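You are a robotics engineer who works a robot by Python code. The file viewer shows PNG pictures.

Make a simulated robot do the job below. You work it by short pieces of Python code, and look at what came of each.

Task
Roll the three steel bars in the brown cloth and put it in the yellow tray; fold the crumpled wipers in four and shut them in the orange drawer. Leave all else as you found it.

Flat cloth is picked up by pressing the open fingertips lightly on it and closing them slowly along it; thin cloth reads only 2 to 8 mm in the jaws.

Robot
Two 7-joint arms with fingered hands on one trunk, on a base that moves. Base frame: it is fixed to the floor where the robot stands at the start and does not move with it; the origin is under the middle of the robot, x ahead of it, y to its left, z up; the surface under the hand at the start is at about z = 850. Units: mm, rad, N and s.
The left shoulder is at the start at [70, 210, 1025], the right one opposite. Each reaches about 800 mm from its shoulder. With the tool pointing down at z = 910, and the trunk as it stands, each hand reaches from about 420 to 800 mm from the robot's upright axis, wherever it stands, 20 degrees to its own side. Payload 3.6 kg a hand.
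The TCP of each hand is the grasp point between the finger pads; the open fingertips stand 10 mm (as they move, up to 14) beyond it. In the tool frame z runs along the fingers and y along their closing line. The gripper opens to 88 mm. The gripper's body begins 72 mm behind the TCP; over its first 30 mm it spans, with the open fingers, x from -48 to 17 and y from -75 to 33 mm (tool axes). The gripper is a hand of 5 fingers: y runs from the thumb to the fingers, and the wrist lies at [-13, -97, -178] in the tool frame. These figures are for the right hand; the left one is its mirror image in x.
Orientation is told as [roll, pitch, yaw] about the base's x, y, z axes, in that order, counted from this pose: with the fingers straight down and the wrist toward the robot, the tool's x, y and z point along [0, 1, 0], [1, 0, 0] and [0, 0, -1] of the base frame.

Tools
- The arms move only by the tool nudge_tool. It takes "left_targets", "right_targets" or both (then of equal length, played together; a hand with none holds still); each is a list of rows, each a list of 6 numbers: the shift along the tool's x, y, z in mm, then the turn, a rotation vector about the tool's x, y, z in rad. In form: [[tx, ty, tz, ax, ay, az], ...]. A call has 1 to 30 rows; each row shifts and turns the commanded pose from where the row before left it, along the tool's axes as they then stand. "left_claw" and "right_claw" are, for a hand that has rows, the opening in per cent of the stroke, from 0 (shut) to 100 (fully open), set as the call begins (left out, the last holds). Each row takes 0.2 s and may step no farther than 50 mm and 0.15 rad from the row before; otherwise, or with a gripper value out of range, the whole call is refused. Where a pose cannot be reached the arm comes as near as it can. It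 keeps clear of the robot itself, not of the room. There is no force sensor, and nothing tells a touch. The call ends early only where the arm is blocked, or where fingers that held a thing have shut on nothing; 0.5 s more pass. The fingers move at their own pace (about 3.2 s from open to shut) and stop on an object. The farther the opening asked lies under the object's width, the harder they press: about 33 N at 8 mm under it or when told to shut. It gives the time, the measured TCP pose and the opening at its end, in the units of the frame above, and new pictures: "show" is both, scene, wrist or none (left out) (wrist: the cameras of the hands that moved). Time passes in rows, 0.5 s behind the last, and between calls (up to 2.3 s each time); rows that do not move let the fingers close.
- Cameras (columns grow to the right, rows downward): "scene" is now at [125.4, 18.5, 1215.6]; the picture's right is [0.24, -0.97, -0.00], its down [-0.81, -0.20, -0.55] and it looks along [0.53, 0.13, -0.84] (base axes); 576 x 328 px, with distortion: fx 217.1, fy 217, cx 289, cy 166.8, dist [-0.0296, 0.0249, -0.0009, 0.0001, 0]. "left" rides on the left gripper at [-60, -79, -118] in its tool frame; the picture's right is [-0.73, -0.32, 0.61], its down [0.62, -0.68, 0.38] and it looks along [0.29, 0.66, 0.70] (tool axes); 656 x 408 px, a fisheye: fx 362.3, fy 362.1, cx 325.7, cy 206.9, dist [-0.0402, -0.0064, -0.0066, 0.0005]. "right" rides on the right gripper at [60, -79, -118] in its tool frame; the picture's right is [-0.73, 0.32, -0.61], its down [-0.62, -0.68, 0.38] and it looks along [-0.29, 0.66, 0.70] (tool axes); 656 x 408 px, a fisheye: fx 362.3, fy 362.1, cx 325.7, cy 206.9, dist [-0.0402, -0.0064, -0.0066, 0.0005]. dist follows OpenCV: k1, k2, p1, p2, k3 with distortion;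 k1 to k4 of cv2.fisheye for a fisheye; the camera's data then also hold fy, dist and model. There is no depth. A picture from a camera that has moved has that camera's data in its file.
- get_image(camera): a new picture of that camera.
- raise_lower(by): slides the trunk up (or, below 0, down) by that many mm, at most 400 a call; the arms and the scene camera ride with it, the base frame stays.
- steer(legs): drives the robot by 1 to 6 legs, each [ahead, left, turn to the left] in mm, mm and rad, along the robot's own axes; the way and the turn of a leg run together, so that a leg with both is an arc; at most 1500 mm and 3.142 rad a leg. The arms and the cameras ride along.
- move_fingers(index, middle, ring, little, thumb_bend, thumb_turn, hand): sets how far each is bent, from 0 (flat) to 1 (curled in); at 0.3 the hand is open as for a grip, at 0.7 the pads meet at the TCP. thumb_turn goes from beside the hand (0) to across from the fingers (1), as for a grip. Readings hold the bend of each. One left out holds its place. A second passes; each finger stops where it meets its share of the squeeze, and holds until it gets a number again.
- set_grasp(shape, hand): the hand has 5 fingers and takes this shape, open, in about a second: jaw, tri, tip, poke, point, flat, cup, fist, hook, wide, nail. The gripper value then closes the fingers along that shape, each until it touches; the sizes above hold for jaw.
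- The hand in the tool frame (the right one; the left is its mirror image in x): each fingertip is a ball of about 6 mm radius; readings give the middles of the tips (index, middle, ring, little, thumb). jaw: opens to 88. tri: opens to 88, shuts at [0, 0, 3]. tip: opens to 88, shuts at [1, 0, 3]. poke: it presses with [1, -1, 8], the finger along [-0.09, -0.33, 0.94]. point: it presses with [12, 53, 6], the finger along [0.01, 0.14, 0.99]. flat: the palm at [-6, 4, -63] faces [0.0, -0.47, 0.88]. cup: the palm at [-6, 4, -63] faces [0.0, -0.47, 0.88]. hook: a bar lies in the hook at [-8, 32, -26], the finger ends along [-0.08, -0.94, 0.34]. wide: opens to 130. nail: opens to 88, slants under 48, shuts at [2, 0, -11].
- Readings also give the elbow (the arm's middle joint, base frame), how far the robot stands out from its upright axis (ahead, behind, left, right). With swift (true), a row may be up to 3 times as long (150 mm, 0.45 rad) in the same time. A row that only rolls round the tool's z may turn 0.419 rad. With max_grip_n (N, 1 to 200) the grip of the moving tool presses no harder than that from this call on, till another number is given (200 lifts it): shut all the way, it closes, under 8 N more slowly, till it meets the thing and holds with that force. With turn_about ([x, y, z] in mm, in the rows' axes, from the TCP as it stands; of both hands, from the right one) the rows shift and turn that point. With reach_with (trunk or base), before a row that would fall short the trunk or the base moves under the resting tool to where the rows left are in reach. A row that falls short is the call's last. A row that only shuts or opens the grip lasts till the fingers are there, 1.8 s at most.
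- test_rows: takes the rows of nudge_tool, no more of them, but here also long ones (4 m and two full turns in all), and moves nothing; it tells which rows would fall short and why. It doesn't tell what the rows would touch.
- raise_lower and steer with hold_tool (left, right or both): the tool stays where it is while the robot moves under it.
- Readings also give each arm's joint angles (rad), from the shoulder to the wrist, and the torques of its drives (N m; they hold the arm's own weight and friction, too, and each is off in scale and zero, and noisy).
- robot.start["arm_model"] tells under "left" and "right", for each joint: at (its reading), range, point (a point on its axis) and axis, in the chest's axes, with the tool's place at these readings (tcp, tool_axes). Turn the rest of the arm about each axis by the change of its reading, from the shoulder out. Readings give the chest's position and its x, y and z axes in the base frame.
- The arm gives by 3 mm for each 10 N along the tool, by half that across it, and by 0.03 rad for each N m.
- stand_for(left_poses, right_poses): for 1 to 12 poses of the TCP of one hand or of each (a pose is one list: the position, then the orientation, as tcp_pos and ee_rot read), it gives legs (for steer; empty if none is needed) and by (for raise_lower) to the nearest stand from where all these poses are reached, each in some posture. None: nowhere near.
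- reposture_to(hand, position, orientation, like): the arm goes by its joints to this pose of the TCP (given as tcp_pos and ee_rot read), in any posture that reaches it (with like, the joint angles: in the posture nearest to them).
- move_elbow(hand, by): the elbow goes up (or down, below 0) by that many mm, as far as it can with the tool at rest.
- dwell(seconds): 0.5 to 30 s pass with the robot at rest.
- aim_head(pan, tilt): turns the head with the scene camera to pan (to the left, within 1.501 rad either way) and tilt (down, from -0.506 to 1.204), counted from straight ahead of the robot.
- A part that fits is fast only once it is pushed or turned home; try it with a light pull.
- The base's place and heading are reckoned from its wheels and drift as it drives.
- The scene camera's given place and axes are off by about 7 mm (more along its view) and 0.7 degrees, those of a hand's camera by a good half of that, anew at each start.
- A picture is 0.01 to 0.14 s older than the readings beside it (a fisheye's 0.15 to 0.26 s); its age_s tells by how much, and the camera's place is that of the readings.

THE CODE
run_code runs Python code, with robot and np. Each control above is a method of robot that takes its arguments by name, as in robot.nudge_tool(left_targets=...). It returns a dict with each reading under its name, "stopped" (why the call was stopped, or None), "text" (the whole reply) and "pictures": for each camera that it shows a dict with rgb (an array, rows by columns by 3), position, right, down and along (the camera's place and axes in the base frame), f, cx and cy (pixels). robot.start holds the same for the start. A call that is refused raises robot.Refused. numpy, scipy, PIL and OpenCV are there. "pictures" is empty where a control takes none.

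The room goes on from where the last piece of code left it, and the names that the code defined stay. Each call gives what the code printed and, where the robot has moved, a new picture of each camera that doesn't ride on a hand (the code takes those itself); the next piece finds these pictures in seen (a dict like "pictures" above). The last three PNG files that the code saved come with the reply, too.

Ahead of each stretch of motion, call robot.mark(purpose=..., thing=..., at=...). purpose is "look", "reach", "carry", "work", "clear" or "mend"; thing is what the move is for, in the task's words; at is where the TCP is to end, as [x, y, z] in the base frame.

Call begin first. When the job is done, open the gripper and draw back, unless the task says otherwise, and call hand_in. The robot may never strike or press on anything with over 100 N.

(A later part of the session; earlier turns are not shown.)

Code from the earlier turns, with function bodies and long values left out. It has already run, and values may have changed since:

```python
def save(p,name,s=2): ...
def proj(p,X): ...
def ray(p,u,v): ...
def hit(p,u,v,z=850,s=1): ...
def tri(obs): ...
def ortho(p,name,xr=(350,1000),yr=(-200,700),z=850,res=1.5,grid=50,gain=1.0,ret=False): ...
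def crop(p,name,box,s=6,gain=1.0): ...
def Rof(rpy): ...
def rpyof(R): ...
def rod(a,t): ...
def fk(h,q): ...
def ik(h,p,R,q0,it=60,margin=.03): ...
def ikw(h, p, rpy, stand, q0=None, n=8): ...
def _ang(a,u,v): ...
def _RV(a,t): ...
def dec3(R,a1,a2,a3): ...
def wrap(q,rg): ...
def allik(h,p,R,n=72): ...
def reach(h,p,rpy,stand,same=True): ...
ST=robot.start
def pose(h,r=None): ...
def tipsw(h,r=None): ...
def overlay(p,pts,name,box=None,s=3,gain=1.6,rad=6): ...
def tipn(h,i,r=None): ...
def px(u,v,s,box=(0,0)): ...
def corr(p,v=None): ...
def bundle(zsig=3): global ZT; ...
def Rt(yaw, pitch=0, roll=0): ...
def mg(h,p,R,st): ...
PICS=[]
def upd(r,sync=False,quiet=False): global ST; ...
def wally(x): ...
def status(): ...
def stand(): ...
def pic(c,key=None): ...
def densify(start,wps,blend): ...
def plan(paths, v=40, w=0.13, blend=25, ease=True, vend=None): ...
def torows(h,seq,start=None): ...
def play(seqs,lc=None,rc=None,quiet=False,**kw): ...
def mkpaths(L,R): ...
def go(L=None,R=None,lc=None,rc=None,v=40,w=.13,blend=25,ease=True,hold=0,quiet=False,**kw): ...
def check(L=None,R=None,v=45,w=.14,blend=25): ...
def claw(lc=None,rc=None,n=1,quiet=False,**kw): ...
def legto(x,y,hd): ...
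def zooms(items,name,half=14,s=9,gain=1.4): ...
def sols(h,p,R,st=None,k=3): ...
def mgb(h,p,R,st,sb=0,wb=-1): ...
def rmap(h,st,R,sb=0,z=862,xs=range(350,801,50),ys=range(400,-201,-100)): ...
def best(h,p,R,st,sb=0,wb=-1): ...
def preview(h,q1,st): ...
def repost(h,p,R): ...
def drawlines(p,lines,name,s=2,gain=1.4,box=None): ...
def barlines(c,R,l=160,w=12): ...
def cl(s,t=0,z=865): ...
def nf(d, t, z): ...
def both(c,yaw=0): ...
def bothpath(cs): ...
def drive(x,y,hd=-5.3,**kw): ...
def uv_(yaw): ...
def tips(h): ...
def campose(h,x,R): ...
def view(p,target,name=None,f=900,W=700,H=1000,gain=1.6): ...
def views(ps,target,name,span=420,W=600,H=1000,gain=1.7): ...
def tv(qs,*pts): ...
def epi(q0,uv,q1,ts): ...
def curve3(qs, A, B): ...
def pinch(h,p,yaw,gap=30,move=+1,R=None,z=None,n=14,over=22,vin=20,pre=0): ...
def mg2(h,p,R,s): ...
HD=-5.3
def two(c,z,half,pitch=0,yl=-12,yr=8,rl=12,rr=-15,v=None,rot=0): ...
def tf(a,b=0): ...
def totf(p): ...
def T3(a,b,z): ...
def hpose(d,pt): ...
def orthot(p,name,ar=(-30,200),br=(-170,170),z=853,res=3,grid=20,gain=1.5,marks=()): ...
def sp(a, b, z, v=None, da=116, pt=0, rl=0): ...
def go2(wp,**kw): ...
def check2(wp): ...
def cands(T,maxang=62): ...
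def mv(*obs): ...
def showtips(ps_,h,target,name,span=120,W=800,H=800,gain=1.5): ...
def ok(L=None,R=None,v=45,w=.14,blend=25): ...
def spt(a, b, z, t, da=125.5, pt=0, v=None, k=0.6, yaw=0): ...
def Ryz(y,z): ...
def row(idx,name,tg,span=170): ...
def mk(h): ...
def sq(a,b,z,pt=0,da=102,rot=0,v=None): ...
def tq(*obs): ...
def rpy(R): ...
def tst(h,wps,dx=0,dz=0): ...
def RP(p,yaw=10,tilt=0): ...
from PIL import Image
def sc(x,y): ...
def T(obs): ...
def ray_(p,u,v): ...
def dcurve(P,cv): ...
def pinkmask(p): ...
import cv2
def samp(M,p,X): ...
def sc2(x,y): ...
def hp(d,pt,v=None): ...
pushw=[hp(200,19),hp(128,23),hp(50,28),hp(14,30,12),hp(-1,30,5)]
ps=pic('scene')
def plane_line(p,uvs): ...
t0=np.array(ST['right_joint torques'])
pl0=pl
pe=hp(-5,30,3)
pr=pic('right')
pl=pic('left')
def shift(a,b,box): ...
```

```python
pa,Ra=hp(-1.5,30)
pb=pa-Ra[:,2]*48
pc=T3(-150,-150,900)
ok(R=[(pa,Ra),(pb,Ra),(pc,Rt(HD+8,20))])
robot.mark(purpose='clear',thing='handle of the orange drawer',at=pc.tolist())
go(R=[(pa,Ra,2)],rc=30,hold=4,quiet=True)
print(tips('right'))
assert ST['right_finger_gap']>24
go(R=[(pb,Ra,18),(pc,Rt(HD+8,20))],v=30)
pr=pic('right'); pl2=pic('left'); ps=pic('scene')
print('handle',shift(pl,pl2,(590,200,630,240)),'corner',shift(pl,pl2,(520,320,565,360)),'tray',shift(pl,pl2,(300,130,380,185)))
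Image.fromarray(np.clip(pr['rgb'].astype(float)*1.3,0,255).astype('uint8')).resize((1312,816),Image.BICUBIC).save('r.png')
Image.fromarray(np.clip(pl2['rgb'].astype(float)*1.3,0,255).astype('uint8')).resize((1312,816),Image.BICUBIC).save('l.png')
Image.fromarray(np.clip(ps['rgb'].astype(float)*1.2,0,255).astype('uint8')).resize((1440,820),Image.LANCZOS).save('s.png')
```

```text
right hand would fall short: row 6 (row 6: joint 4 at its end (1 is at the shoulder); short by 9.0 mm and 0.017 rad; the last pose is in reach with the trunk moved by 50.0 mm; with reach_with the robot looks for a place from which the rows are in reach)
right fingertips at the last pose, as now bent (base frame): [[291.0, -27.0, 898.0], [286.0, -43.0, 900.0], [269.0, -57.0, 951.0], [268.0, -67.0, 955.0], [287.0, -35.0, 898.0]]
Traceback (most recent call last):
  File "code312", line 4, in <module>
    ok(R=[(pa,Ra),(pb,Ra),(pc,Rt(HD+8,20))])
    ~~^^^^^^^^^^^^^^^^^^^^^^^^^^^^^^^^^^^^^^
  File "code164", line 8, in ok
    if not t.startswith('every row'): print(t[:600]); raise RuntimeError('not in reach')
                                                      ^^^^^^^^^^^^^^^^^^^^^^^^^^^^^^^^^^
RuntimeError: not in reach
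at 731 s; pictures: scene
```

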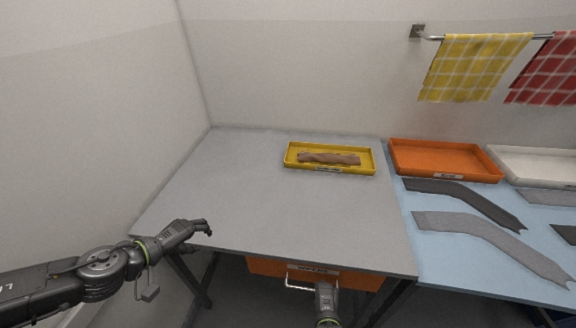

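```python
pc=T3(-135,-130,850); Rc=Rt(HD+6,24)
ok(R=[(pa,Ra),(pb,Ra),(pc,Rc)])
robot.mark(purpose='clear',thing='handle of the orange drawer',at=pc.tolist())
go(R=[(pa,Ra,2)],rc=30,hold=4,quiet=True)
print(tips('right'))
assert ST['right_finger_gap']>24
go(R=[(pb,Ra,18),(pc,Rc)],v=30)
pr=pic('right'); pl2=pic('left'); ps=pic('scene')
print('handle',shift(pl,pl2,(590,200,630,240)),'corner',shift(pl,pl2,(520,320,565,360)),'tray',shift(pl,pl2,(300,130,380,185)))
Image.fromarray(np.clip(pr['rgb'].astype(float)*1.3,0,255).astype('uint8')).resize((1312,816),Image.BICUBIC).save('r.png')
Image.fromarray(np.clip(pl2['rgb'].astype(float)*1.3,0,255).astype('uint8')).resize((1312,816),Image.BICUBIC).save('l.png')
Image.fromarray(np.clip(ps['rgb'].astype(float)*1.2,0,255).astype('uint8')).resize((1440,820),Image.LANCZOS).save('s.png')
```

```text
[[7.4, 21.0, 2.8], [-7.3, 22.1, 3.1], [0.0, -21.9, 2.9]]
L [430.4 375.1 967.7] rpy [  0.  -26.5 -30.6] err [ 0.1 -0.4 -0.3] 0.5 gap 31.3 elb [108.0, 638.0, 1236.0] q [ 1.52  1.73 -2.23  2.34 -0.58 -0.27  1.76]
R [308.  -16.1 850.1] rpy [  0.  -24.1   0.7] err [-0.6  0.9  0.1] 0.1 gap 31.5 elb [-13.0, -272.0, 1018.0] q [-0.33  0.74 -0.92  2.31 -0.88 -1.04  1.32]
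base [17.4, 125.3, -0.092] chest z 1252.1 out [430.0, 270.0, 590.0, 480.0] t 735.5
handle [0.29 0.54] corner [0.08 0.65] tray [0.05 0.18]
at 735 s; pictures: scene, r.png, l.png, s.png
```

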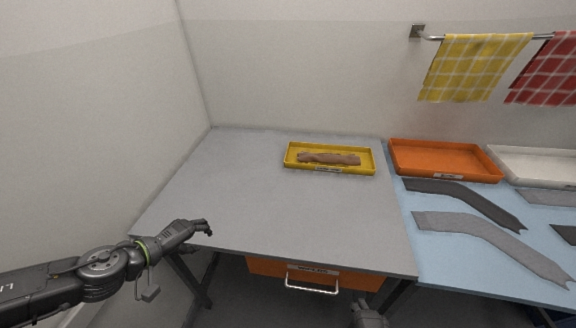

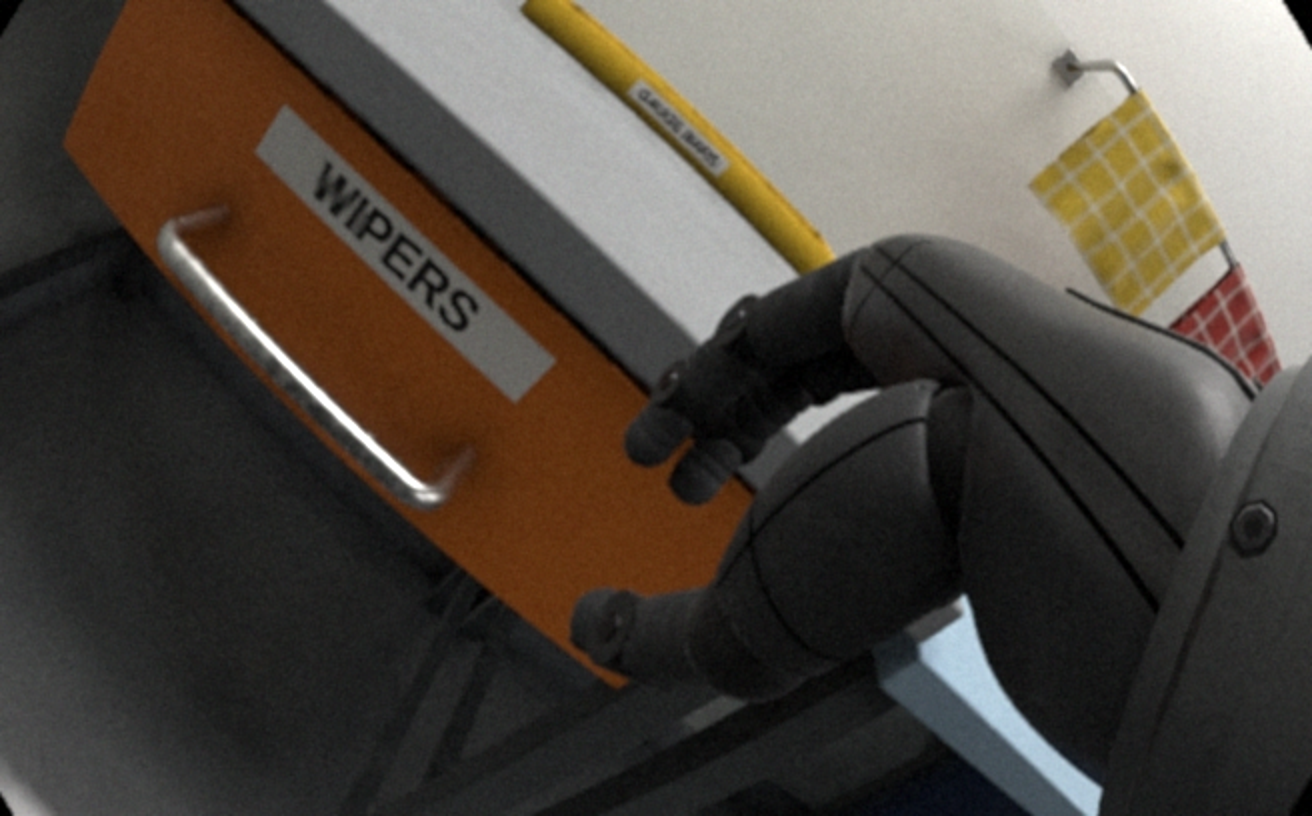

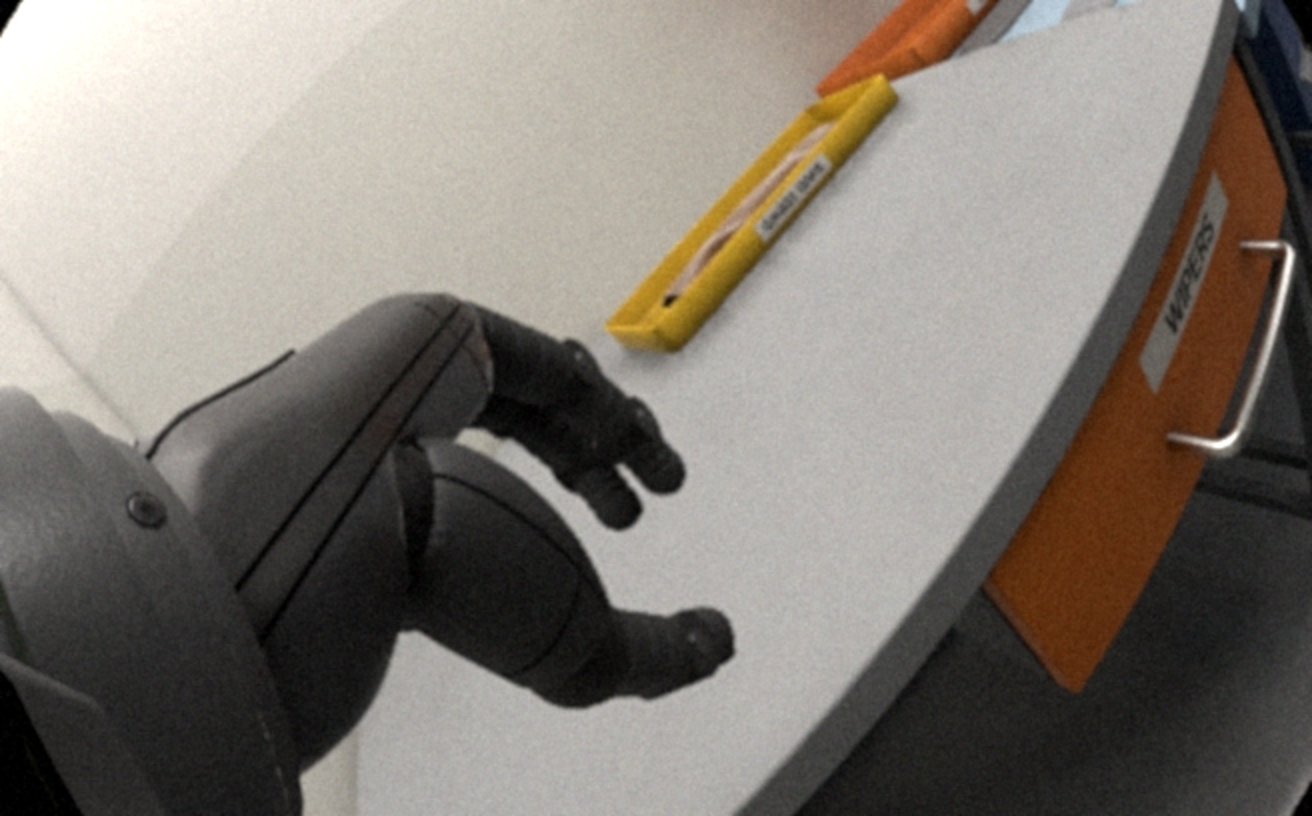

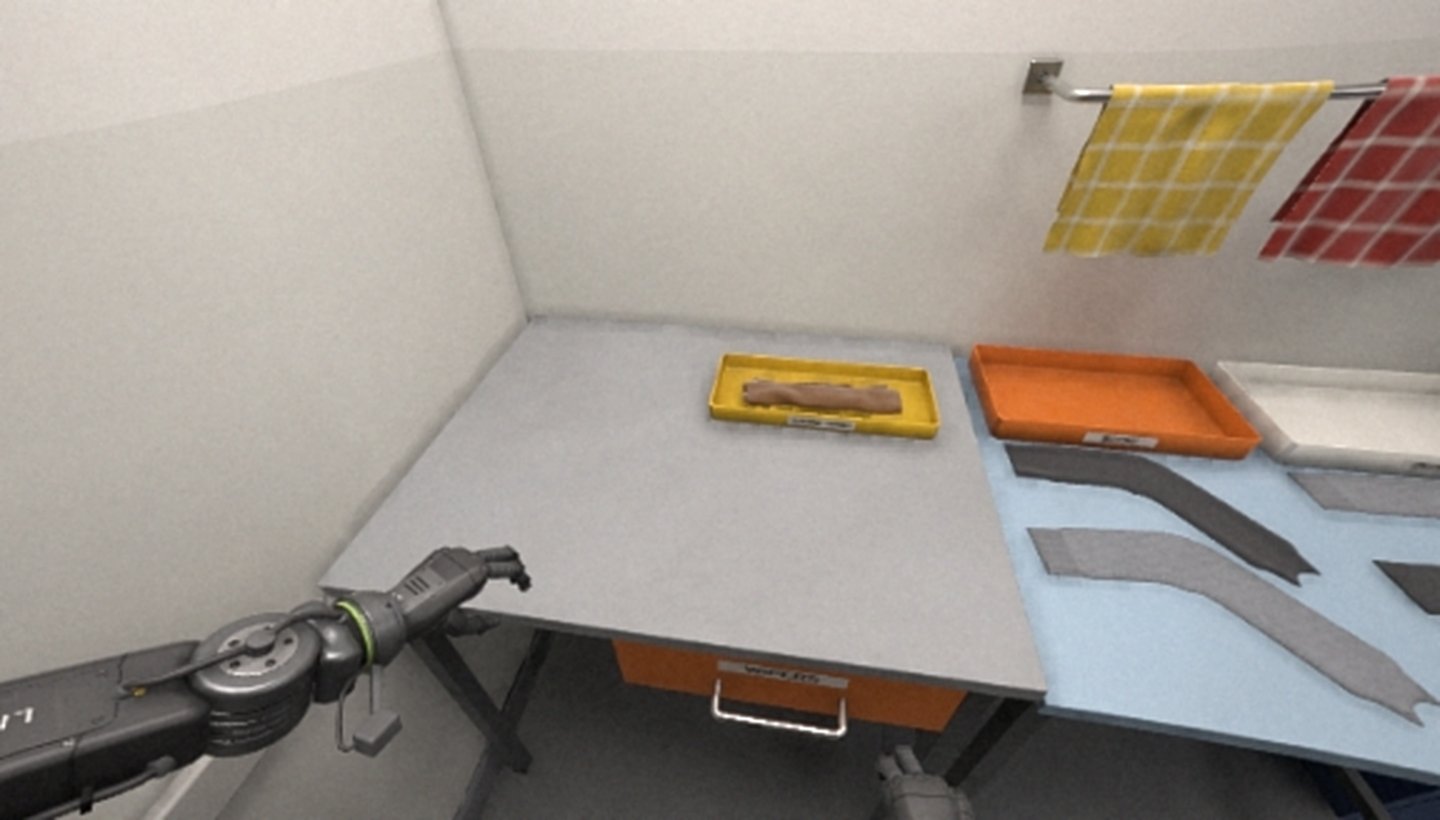

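```python
s0=robot.start['pictures']['scene']
Image.fromarray(np.clip(s0['rgb'].astype(float)*1.2,0,255).astype('uint8')).resize((1440,820),Image.LANCZOS).save('s0.png')
Image.fromarray(np.clip(ps['rgb'].astype(float)*1.4,0,255).astype('uint8')).crop((275,130,385,185)).resize((1320,660),Image.BICUBIC).save('c.png')
```

```text
at 735 s; pictures: s0.png, c.png
```

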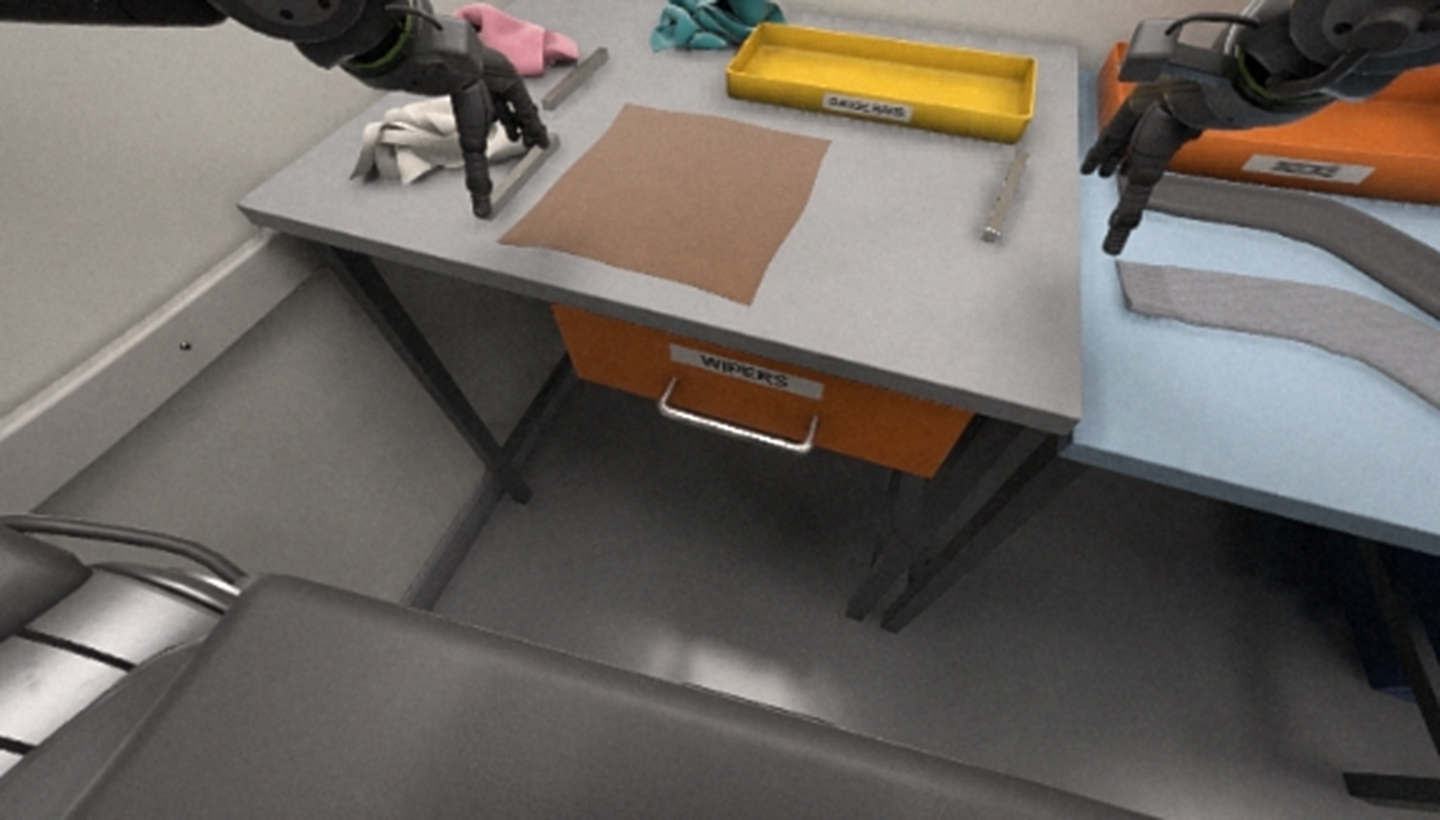

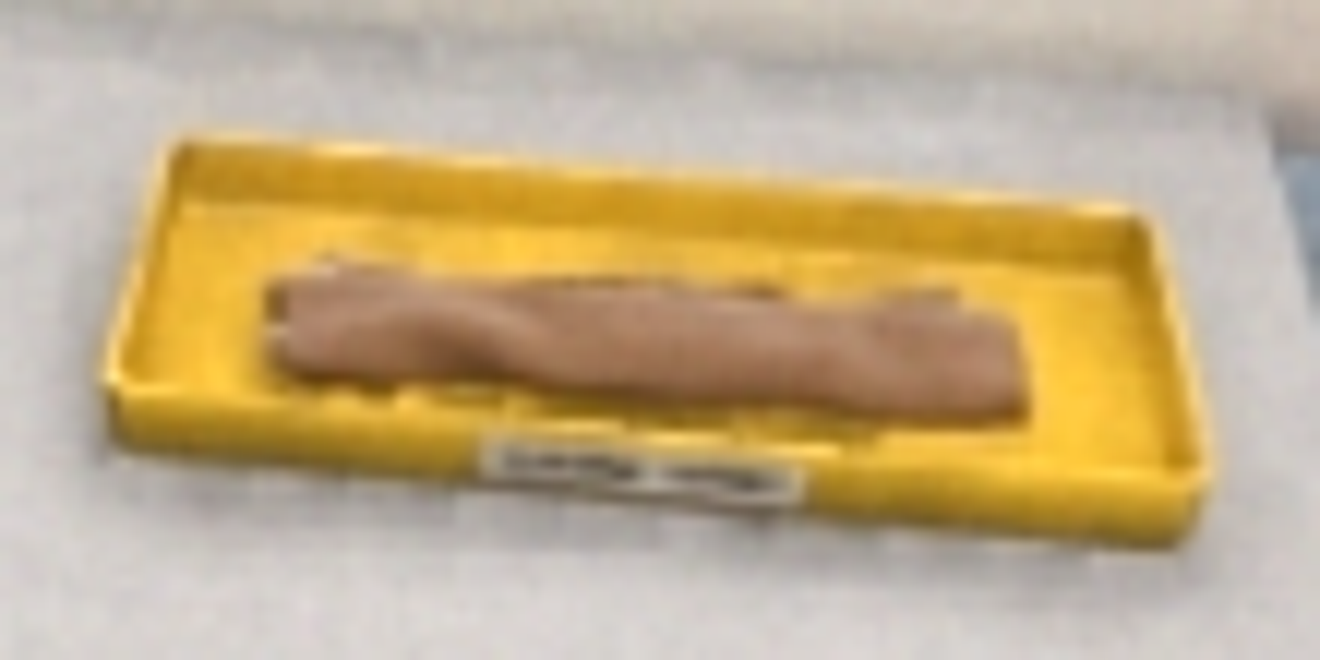

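Request:
hand_in()

```text
Handed in.
```

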